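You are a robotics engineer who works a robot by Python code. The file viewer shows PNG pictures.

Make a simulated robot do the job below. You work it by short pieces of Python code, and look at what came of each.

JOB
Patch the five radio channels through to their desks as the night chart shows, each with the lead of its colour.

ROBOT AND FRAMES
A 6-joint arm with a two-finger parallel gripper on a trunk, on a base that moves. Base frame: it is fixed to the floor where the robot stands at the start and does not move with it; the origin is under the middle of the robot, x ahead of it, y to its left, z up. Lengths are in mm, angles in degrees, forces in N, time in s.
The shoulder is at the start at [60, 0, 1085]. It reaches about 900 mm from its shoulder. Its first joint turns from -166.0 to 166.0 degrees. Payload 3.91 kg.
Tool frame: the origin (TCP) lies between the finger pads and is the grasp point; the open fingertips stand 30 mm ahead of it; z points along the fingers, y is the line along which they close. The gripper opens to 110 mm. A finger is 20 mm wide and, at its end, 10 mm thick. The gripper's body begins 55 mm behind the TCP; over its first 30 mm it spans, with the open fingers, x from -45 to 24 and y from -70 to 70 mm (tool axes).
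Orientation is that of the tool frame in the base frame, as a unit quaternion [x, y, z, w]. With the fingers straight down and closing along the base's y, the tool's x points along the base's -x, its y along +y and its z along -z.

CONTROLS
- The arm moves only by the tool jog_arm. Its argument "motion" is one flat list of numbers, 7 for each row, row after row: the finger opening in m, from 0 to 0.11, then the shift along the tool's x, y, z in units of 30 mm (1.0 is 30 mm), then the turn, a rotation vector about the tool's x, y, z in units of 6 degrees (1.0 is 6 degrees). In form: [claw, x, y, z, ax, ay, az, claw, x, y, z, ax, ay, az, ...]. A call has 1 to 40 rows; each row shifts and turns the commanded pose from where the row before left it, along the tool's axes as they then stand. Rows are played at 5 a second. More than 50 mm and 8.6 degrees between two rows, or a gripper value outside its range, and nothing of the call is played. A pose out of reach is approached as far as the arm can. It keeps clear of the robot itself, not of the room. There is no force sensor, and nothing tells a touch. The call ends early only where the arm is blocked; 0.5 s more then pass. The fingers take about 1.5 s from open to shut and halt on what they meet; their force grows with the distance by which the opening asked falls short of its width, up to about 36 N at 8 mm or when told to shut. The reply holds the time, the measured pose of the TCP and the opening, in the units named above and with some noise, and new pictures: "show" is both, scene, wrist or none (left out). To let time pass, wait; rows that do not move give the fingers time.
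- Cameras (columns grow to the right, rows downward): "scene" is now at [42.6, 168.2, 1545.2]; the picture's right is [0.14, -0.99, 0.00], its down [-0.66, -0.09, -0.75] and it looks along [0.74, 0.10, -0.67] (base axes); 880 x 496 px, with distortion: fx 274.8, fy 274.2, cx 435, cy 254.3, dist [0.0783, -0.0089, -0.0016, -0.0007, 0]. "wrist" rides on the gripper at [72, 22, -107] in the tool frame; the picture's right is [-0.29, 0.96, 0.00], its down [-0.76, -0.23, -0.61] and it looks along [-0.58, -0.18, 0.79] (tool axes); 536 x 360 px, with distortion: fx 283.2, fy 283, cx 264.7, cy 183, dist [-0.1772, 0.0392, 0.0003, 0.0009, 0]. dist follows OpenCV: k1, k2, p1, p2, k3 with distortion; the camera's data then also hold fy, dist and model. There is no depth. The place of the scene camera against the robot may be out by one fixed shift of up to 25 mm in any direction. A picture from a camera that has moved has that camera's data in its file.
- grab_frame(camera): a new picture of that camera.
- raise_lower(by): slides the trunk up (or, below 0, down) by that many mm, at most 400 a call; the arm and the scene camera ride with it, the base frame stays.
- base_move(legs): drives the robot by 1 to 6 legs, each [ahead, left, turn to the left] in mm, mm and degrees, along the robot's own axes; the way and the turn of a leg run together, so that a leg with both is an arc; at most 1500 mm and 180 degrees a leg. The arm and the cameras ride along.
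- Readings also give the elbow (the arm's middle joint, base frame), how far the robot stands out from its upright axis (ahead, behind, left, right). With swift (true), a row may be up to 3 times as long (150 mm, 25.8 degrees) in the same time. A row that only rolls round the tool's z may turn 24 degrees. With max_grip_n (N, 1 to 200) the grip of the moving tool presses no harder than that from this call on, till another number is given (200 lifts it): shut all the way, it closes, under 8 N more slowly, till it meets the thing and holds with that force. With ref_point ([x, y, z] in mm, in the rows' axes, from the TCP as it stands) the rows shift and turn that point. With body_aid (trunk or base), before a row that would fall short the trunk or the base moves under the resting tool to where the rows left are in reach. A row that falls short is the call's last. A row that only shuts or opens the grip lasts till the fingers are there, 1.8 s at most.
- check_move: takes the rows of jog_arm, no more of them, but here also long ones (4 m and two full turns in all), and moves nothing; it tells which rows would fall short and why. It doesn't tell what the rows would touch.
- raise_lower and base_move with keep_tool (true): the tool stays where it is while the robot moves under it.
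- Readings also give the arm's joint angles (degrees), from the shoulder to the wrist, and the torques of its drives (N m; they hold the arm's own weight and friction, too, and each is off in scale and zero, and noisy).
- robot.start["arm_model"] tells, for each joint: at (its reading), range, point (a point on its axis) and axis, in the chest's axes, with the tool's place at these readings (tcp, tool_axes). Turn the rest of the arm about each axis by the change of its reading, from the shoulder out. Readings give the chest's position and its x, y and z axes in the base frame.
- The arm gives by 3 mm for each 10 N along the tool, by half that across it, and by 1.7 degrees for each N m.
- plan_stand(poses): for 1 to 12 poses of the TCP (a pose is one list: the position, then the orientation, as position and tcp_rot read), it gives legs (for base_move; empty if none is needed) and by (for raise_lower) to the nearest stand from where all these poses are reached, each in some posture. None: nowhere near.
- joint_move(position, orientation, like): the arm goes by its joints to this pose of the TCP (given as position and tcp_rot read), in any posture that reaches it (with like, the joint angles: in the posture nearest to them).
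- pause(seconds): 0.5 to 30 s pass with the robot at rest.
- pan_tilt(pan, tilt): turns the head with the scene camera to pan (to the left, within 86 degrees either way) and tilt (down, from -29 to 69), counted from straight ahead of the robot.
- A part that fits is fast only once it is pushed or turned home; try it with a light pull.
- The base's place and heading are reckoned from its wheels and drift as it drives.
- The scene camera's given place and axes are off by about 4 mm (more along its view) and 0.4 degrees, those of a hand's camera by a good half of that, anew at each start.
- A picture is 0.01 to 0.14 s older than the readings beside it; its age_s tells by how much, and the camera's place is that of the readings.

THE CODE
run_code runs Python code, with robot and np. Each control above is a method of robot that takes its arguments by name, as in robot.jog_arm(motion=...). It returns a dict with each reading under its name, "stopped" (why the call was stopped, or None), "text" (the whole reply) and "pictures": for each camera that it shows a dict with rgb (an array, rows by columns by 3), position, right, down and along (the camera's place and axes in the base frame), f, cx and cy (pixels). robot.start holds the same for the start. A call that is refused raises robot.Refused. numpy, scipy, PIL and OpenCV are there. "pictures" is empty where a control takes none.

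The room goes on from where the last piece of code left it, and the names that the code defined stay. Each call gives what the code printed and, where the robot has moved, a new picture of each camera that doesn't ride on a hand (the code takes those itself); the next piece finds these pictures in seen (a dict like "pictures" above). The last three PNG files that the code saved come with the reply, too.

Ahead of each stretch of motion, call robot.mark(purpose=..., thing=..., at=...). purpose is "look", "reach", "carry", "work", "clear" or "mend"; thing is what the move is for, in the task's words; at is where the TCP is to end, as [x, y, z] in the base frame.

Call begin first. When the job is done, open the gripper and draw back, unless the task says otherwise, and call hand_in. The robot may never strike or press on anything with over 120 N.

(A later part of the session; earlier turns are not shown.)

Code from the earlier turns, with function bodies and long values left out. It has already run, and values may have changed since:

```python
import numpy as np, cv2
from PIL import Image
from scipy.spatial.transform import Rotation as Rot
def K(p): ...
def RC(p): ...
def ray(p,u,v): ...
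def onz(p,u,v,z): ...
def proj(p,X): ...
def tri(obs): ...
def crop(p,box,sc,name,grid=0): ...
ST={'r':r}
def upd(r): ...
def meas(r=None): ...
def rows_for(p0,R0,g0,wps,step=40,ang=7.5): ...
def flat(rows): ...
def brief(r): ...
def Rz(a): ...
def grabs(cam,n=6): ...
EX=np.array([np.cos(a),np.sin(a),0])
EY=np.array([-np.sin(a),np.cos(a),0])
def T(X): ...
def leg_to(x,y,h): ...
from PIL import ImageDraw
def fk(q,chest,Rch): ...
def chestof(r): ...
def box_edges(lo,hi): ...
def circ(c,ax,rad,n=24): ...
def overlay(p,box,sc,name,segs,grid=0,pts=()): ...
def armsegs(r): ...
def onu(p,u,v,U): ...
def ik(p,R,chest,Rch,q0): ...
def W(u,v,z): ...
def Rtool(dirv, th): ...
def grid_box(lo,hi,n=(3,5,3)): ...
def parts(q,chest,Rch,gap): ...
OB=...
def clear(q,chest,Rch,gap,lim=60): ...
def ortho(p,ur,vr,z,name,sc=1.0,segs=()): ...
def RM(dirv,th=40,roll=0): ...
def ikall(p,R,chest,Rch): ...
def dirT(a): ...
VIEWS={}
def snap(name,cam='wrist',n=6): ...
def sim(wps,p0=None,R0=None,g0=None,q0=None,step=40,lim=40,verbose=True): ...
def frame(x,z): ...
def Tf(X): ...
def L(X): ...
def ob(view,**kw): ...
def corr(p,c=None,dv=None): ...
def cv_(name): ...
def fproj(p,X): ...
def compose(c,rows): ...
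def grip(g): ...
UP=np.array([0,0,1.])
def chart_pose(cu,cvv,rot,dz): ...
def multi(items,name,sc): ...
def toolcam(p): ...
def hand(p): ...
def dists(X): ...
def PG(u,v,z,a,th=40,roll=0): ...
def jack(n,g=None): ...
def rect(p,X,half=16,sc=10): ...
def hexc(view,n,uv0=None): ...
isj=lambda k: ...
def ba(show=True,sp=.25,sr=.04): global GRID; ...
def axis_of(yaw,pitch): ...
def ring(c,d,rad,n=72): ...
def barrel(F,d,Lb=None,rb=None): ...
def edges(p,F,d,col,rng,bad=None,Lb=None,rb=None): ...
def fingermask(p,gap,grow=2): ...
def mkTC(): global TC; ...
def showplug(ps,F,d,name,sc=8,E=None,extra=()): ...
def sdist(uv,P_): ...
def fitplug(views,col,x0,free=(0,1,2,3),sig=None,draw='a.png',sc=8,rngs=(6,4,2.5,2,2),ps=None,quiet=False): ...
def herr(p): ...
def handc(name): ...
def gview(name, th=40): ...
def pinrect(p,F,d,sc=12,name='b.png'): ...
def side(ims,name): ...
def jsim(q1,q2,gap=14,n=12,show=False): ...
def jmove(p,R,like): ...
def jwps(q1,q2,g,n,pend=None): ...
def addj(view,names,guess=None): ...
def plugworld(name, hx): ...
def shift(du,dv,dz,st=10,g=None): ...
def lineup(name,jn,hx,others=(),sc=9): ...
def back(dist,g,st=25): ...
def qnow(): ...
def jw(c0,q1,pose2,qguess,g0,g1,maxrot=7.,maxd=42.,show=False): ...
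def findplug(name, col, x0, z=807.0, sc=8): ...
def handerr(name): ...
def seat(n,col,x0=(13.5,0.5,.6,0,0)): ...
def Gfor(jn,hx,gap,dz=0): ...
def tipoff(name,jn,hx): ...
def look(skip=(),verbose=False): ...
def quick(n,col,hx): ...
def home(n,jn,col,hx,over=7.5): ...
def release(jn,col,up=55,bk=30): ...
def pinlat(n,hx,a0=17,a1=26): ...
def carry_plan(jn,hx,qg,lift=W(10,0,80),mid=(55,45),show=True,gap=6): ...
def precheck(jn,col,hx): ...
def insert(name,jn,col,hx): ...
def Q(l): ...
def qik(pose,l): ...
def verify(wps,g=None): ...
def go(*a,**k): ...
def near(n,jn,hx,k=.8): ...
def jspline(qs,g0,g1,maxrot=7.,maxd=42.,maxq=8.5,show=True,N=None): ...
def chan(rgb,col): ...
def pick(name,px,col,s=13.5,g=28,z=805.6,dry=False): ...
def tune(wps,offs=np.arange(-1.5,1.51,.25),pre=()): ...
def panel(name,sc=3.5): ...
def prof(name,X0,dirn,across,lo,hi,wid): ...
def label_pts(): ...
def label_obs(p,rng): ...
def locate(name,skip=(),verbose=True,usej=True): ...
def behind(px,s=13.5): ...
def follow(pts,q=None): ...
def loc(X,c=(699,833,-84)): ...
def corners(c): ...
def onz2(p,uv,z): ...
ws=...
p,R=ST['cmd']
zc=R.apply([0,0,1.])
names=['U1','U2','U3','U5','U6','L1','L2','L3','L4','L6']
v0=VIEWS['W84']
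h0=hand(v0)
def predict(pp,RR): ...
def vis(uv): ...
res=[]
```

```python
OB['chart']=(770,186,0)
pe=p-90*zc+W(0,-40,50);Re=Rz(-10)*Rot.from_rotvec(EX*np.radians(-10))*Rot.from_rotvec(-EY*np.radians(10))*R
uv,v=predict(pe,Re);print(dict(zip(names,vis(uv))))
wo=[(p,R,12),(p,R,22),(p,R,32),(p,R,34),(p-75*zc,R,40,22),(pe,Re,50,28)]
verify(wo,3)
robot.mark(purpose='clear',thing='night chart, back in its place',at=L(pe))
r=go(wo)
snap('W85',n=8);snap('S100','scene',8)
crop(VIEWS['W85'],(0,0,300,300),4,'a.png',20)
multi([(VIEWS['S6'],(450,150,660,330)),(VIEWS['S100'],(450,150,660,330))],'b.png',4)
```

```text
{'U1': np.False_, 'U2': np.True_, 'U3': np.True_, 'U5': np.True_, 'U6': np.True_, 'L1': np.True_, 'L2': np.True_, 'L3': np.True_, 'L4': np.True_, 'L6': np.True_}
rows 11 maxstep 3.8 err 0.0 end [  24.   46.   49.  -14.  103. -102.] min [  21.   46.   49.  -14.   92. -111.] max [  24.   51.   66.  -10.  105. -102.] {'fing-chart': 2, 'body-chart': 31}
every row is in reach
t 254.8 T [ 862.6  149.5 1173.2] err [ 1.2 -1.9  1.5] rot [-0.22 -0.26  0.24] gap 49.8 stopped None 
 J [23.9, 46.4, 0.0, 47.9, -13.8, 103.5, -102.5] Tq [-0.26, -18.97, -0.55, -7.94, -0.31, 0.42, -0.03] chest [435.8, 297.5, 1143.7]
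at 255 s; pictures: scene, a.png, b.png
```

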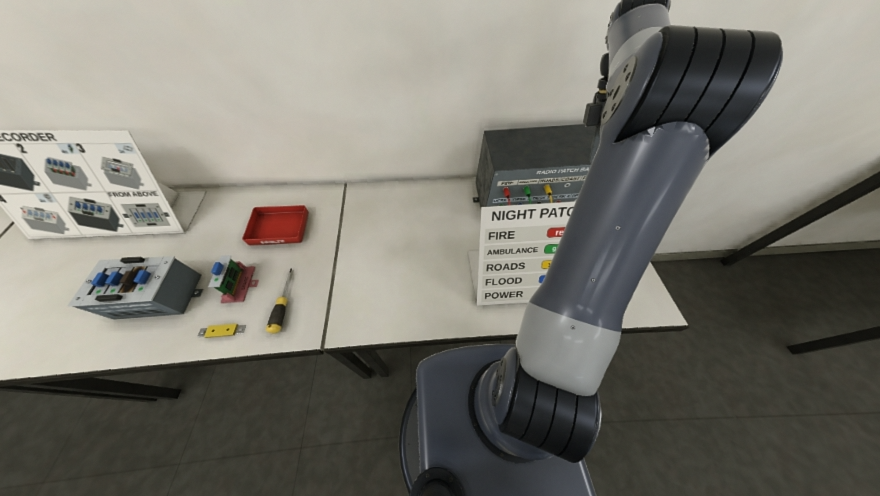

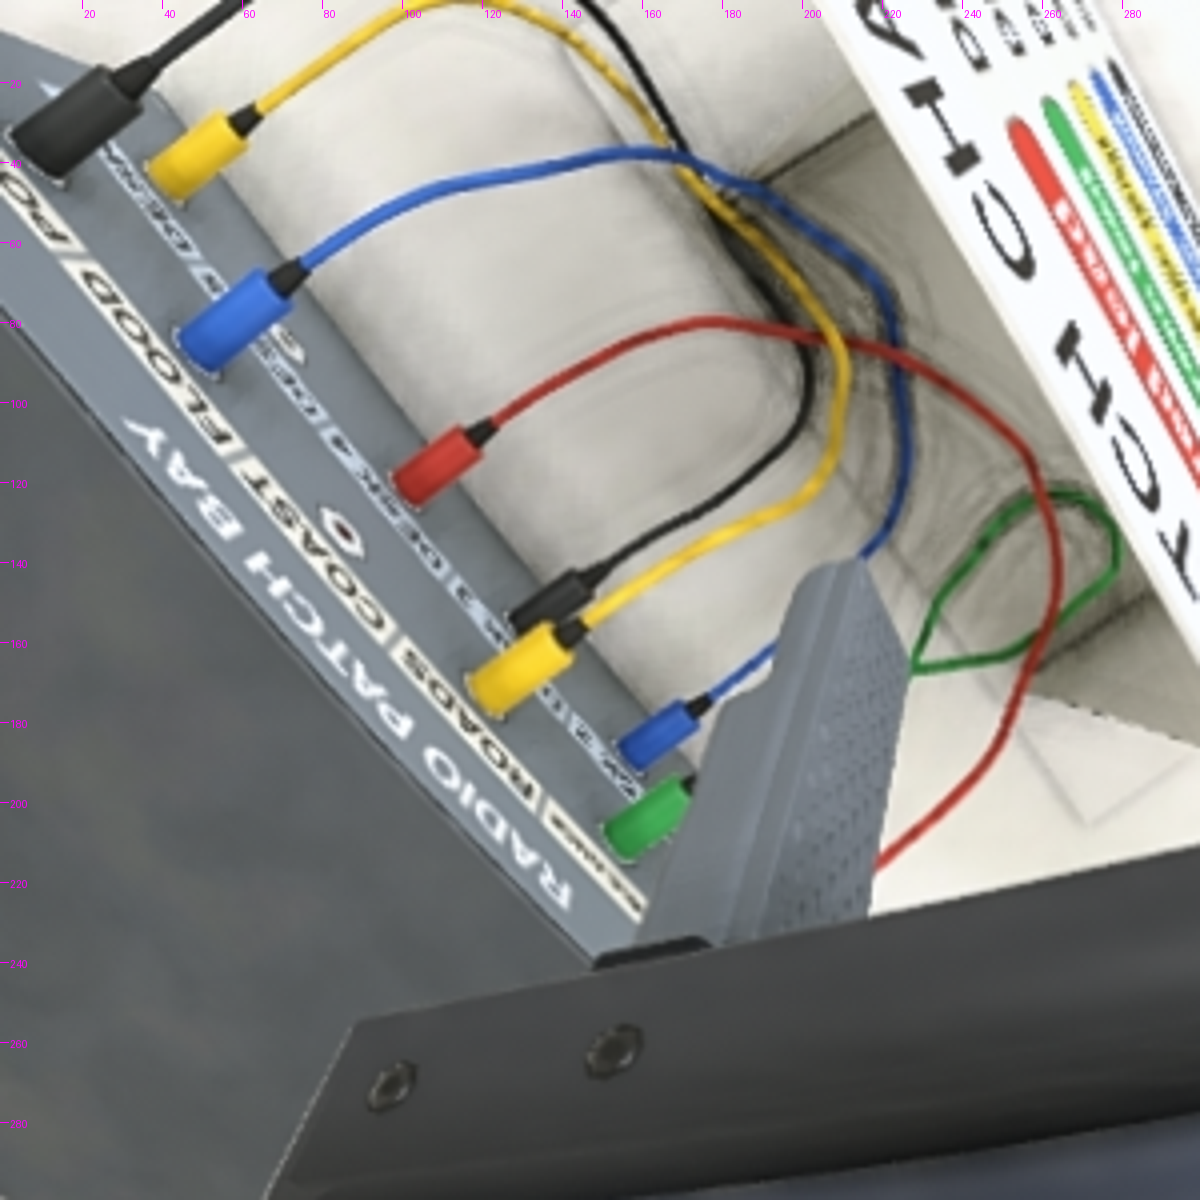

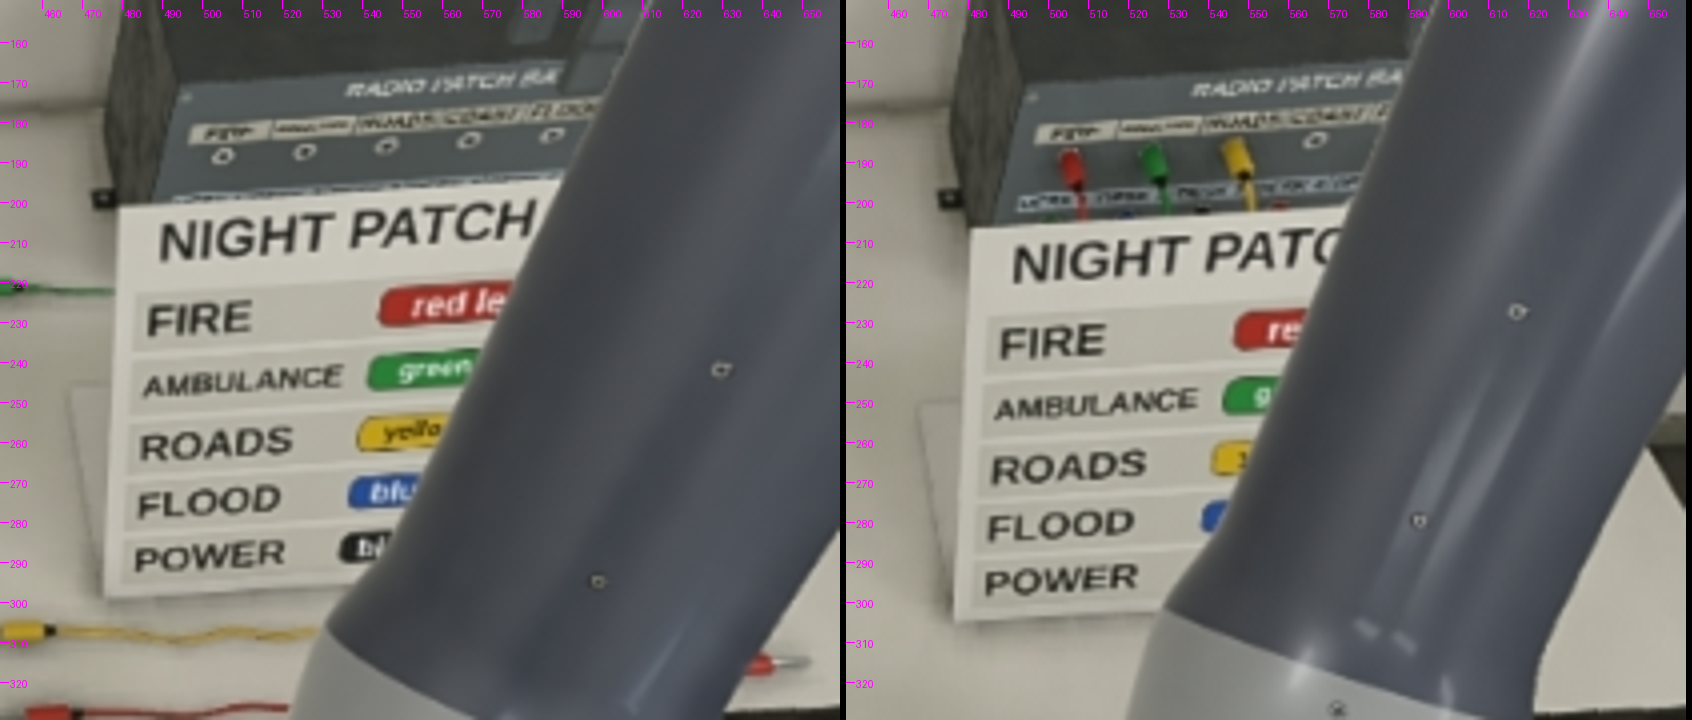

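```python
for nm,a_,b_,z in [('top left',(479.2,200.8),(480.7,206),1062.5),('bottom left',(475.5,298.8),(476.3,304.6),801)]:
    print(nm,(Tf(onz2(cv_('S100'),b_,z))-Tf(onz2(cv_('S6'),a_,z))).round())
cols=dict(U1='red',U2='green',U3='yellow',U5='blue',U6='black',L1='green',L2='blue',L3='black',L4='red',L6='yellow')
try: locate('W85',(),True)
except Exception as e: print('locate',e)
pv=cv_('W85');crop(VIEWS['W85'],(0,0,200,230),5,'a.png',0);im=Image.open('a.png');dr=ImageDraw.Draw(im)
for j in cols:
    for s0 in (0,30):
        X=np.array([jack(j)-s0*EX+7*(np.cos(t)*EY+np.sin(t)*UP) for t in np.linspace(0,2*np.pi,25)])
        dr.line([tuple(x) for x in (fproj(pv,X)+.5)*5],fill='magenta')
im.save('a.png')
ps0=robot.start['pictures']['scene'];print(ps0['rgb'].shape)
Image.fromarray(ps0['rgb']).resize((1320,744),Image.LANCZOS).save('b.png')
crop(VIEWS['W5'],(0,0,536,360),2,'c.png',0)
```

```text
top left [-18.  -2.   0.]
bottom left [-19.  -1.   0.]
W85 ['L5', 'U4'] edges 75 med 0.21 dv [ 1.25 -0.2   0.56] sd [0.73 0.69 0.66]
(496, 880, 3)
at 255 s; pictures: a.png, b.png, c.png
```

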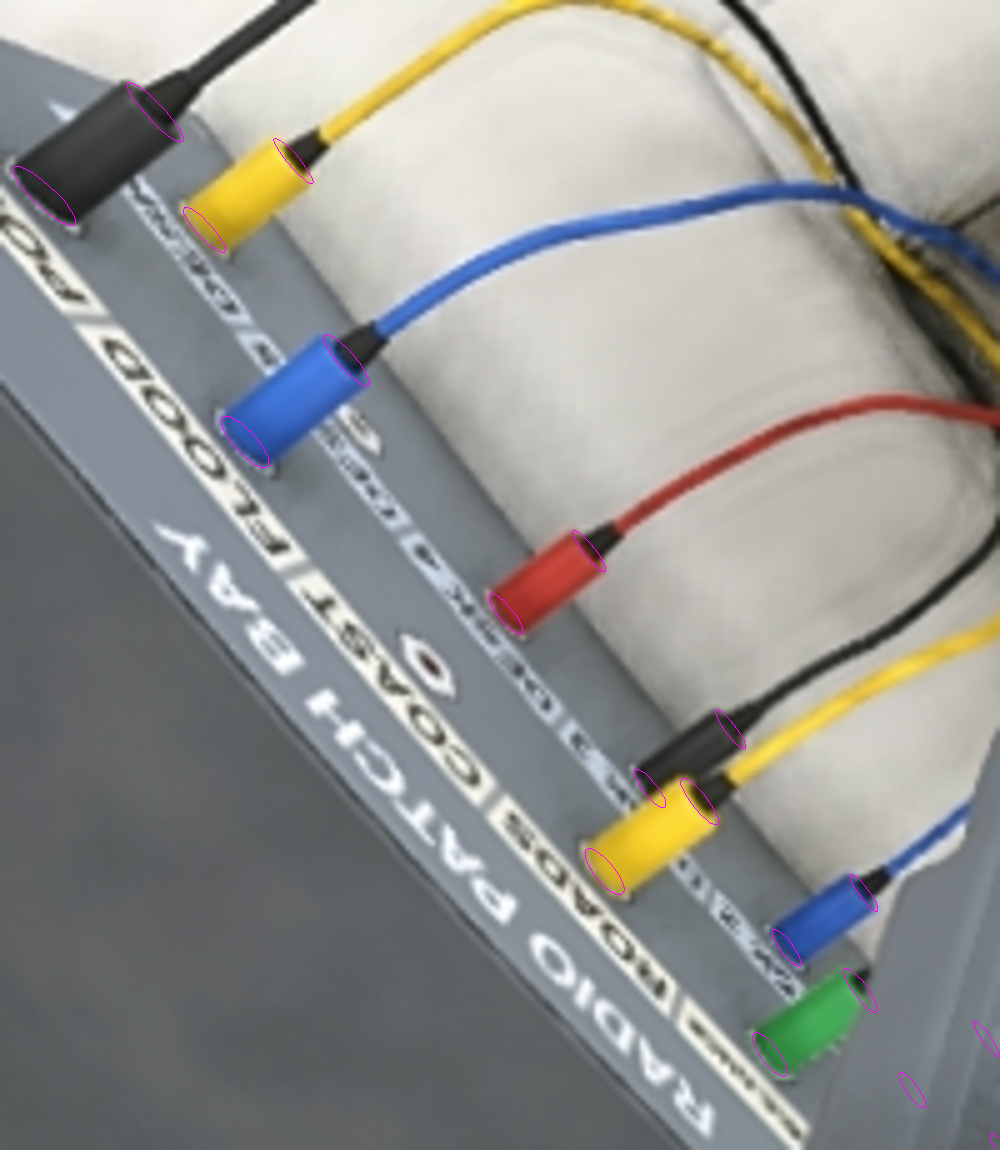

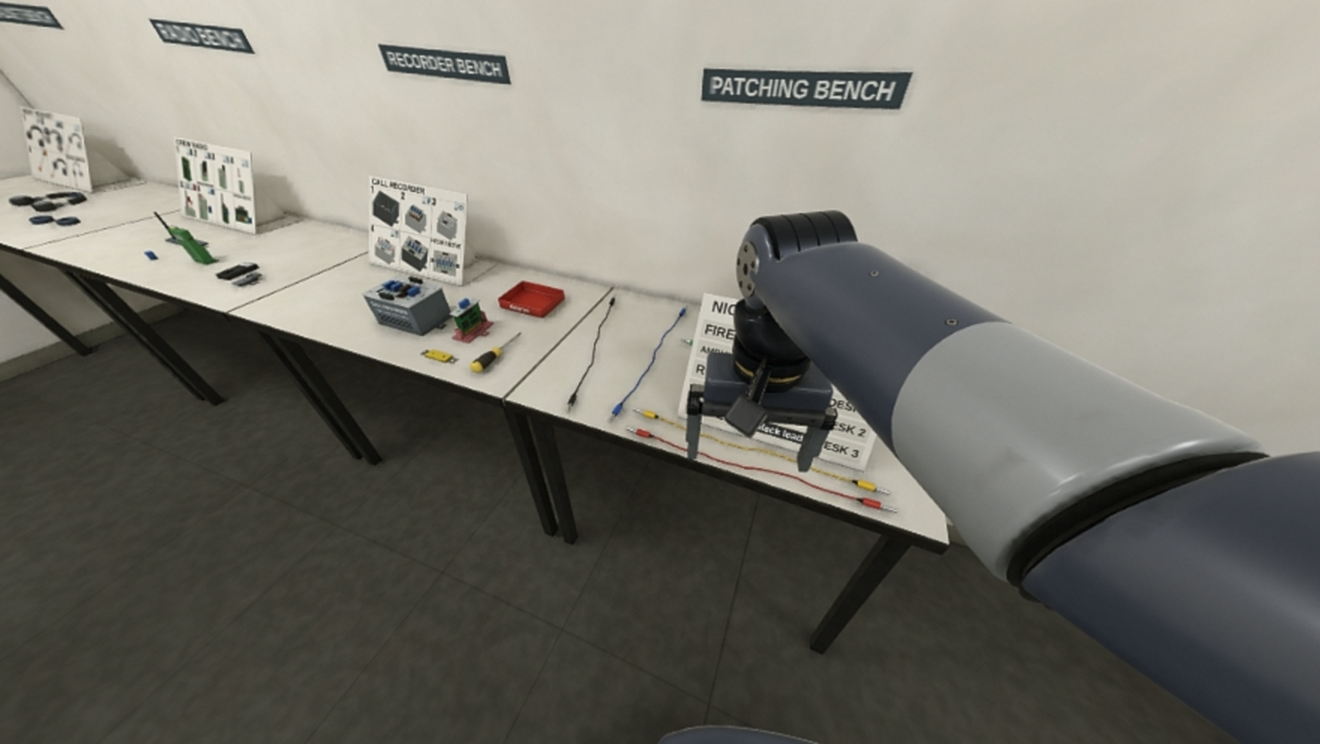

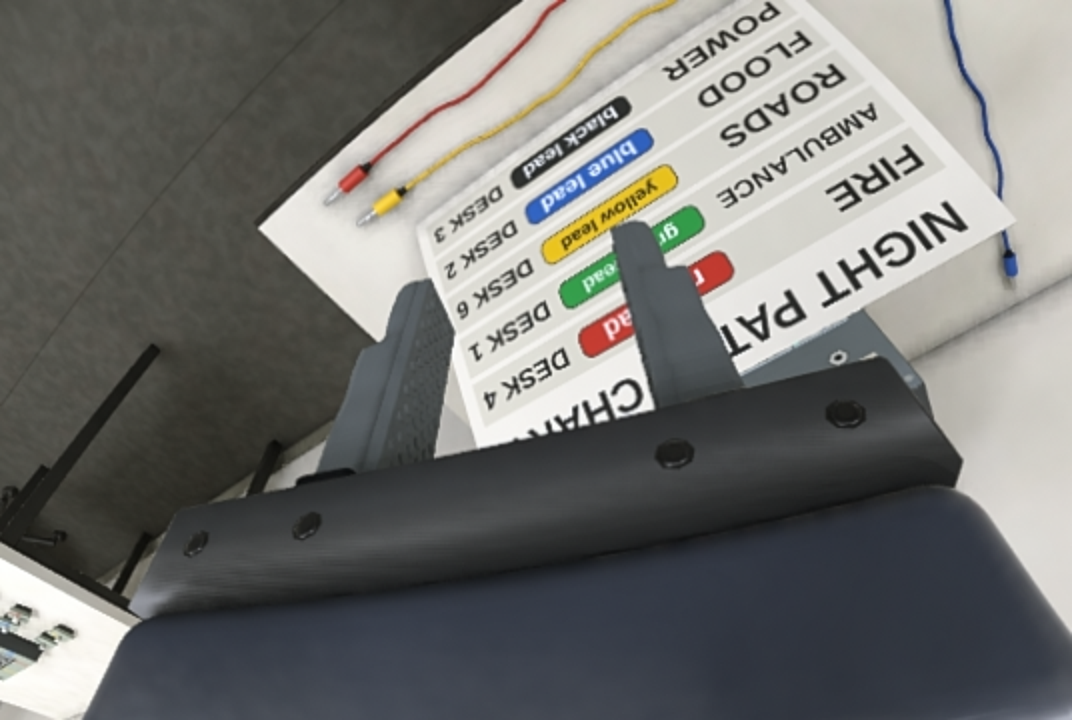

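Request:
hand_in()

```text
Handed in.
```

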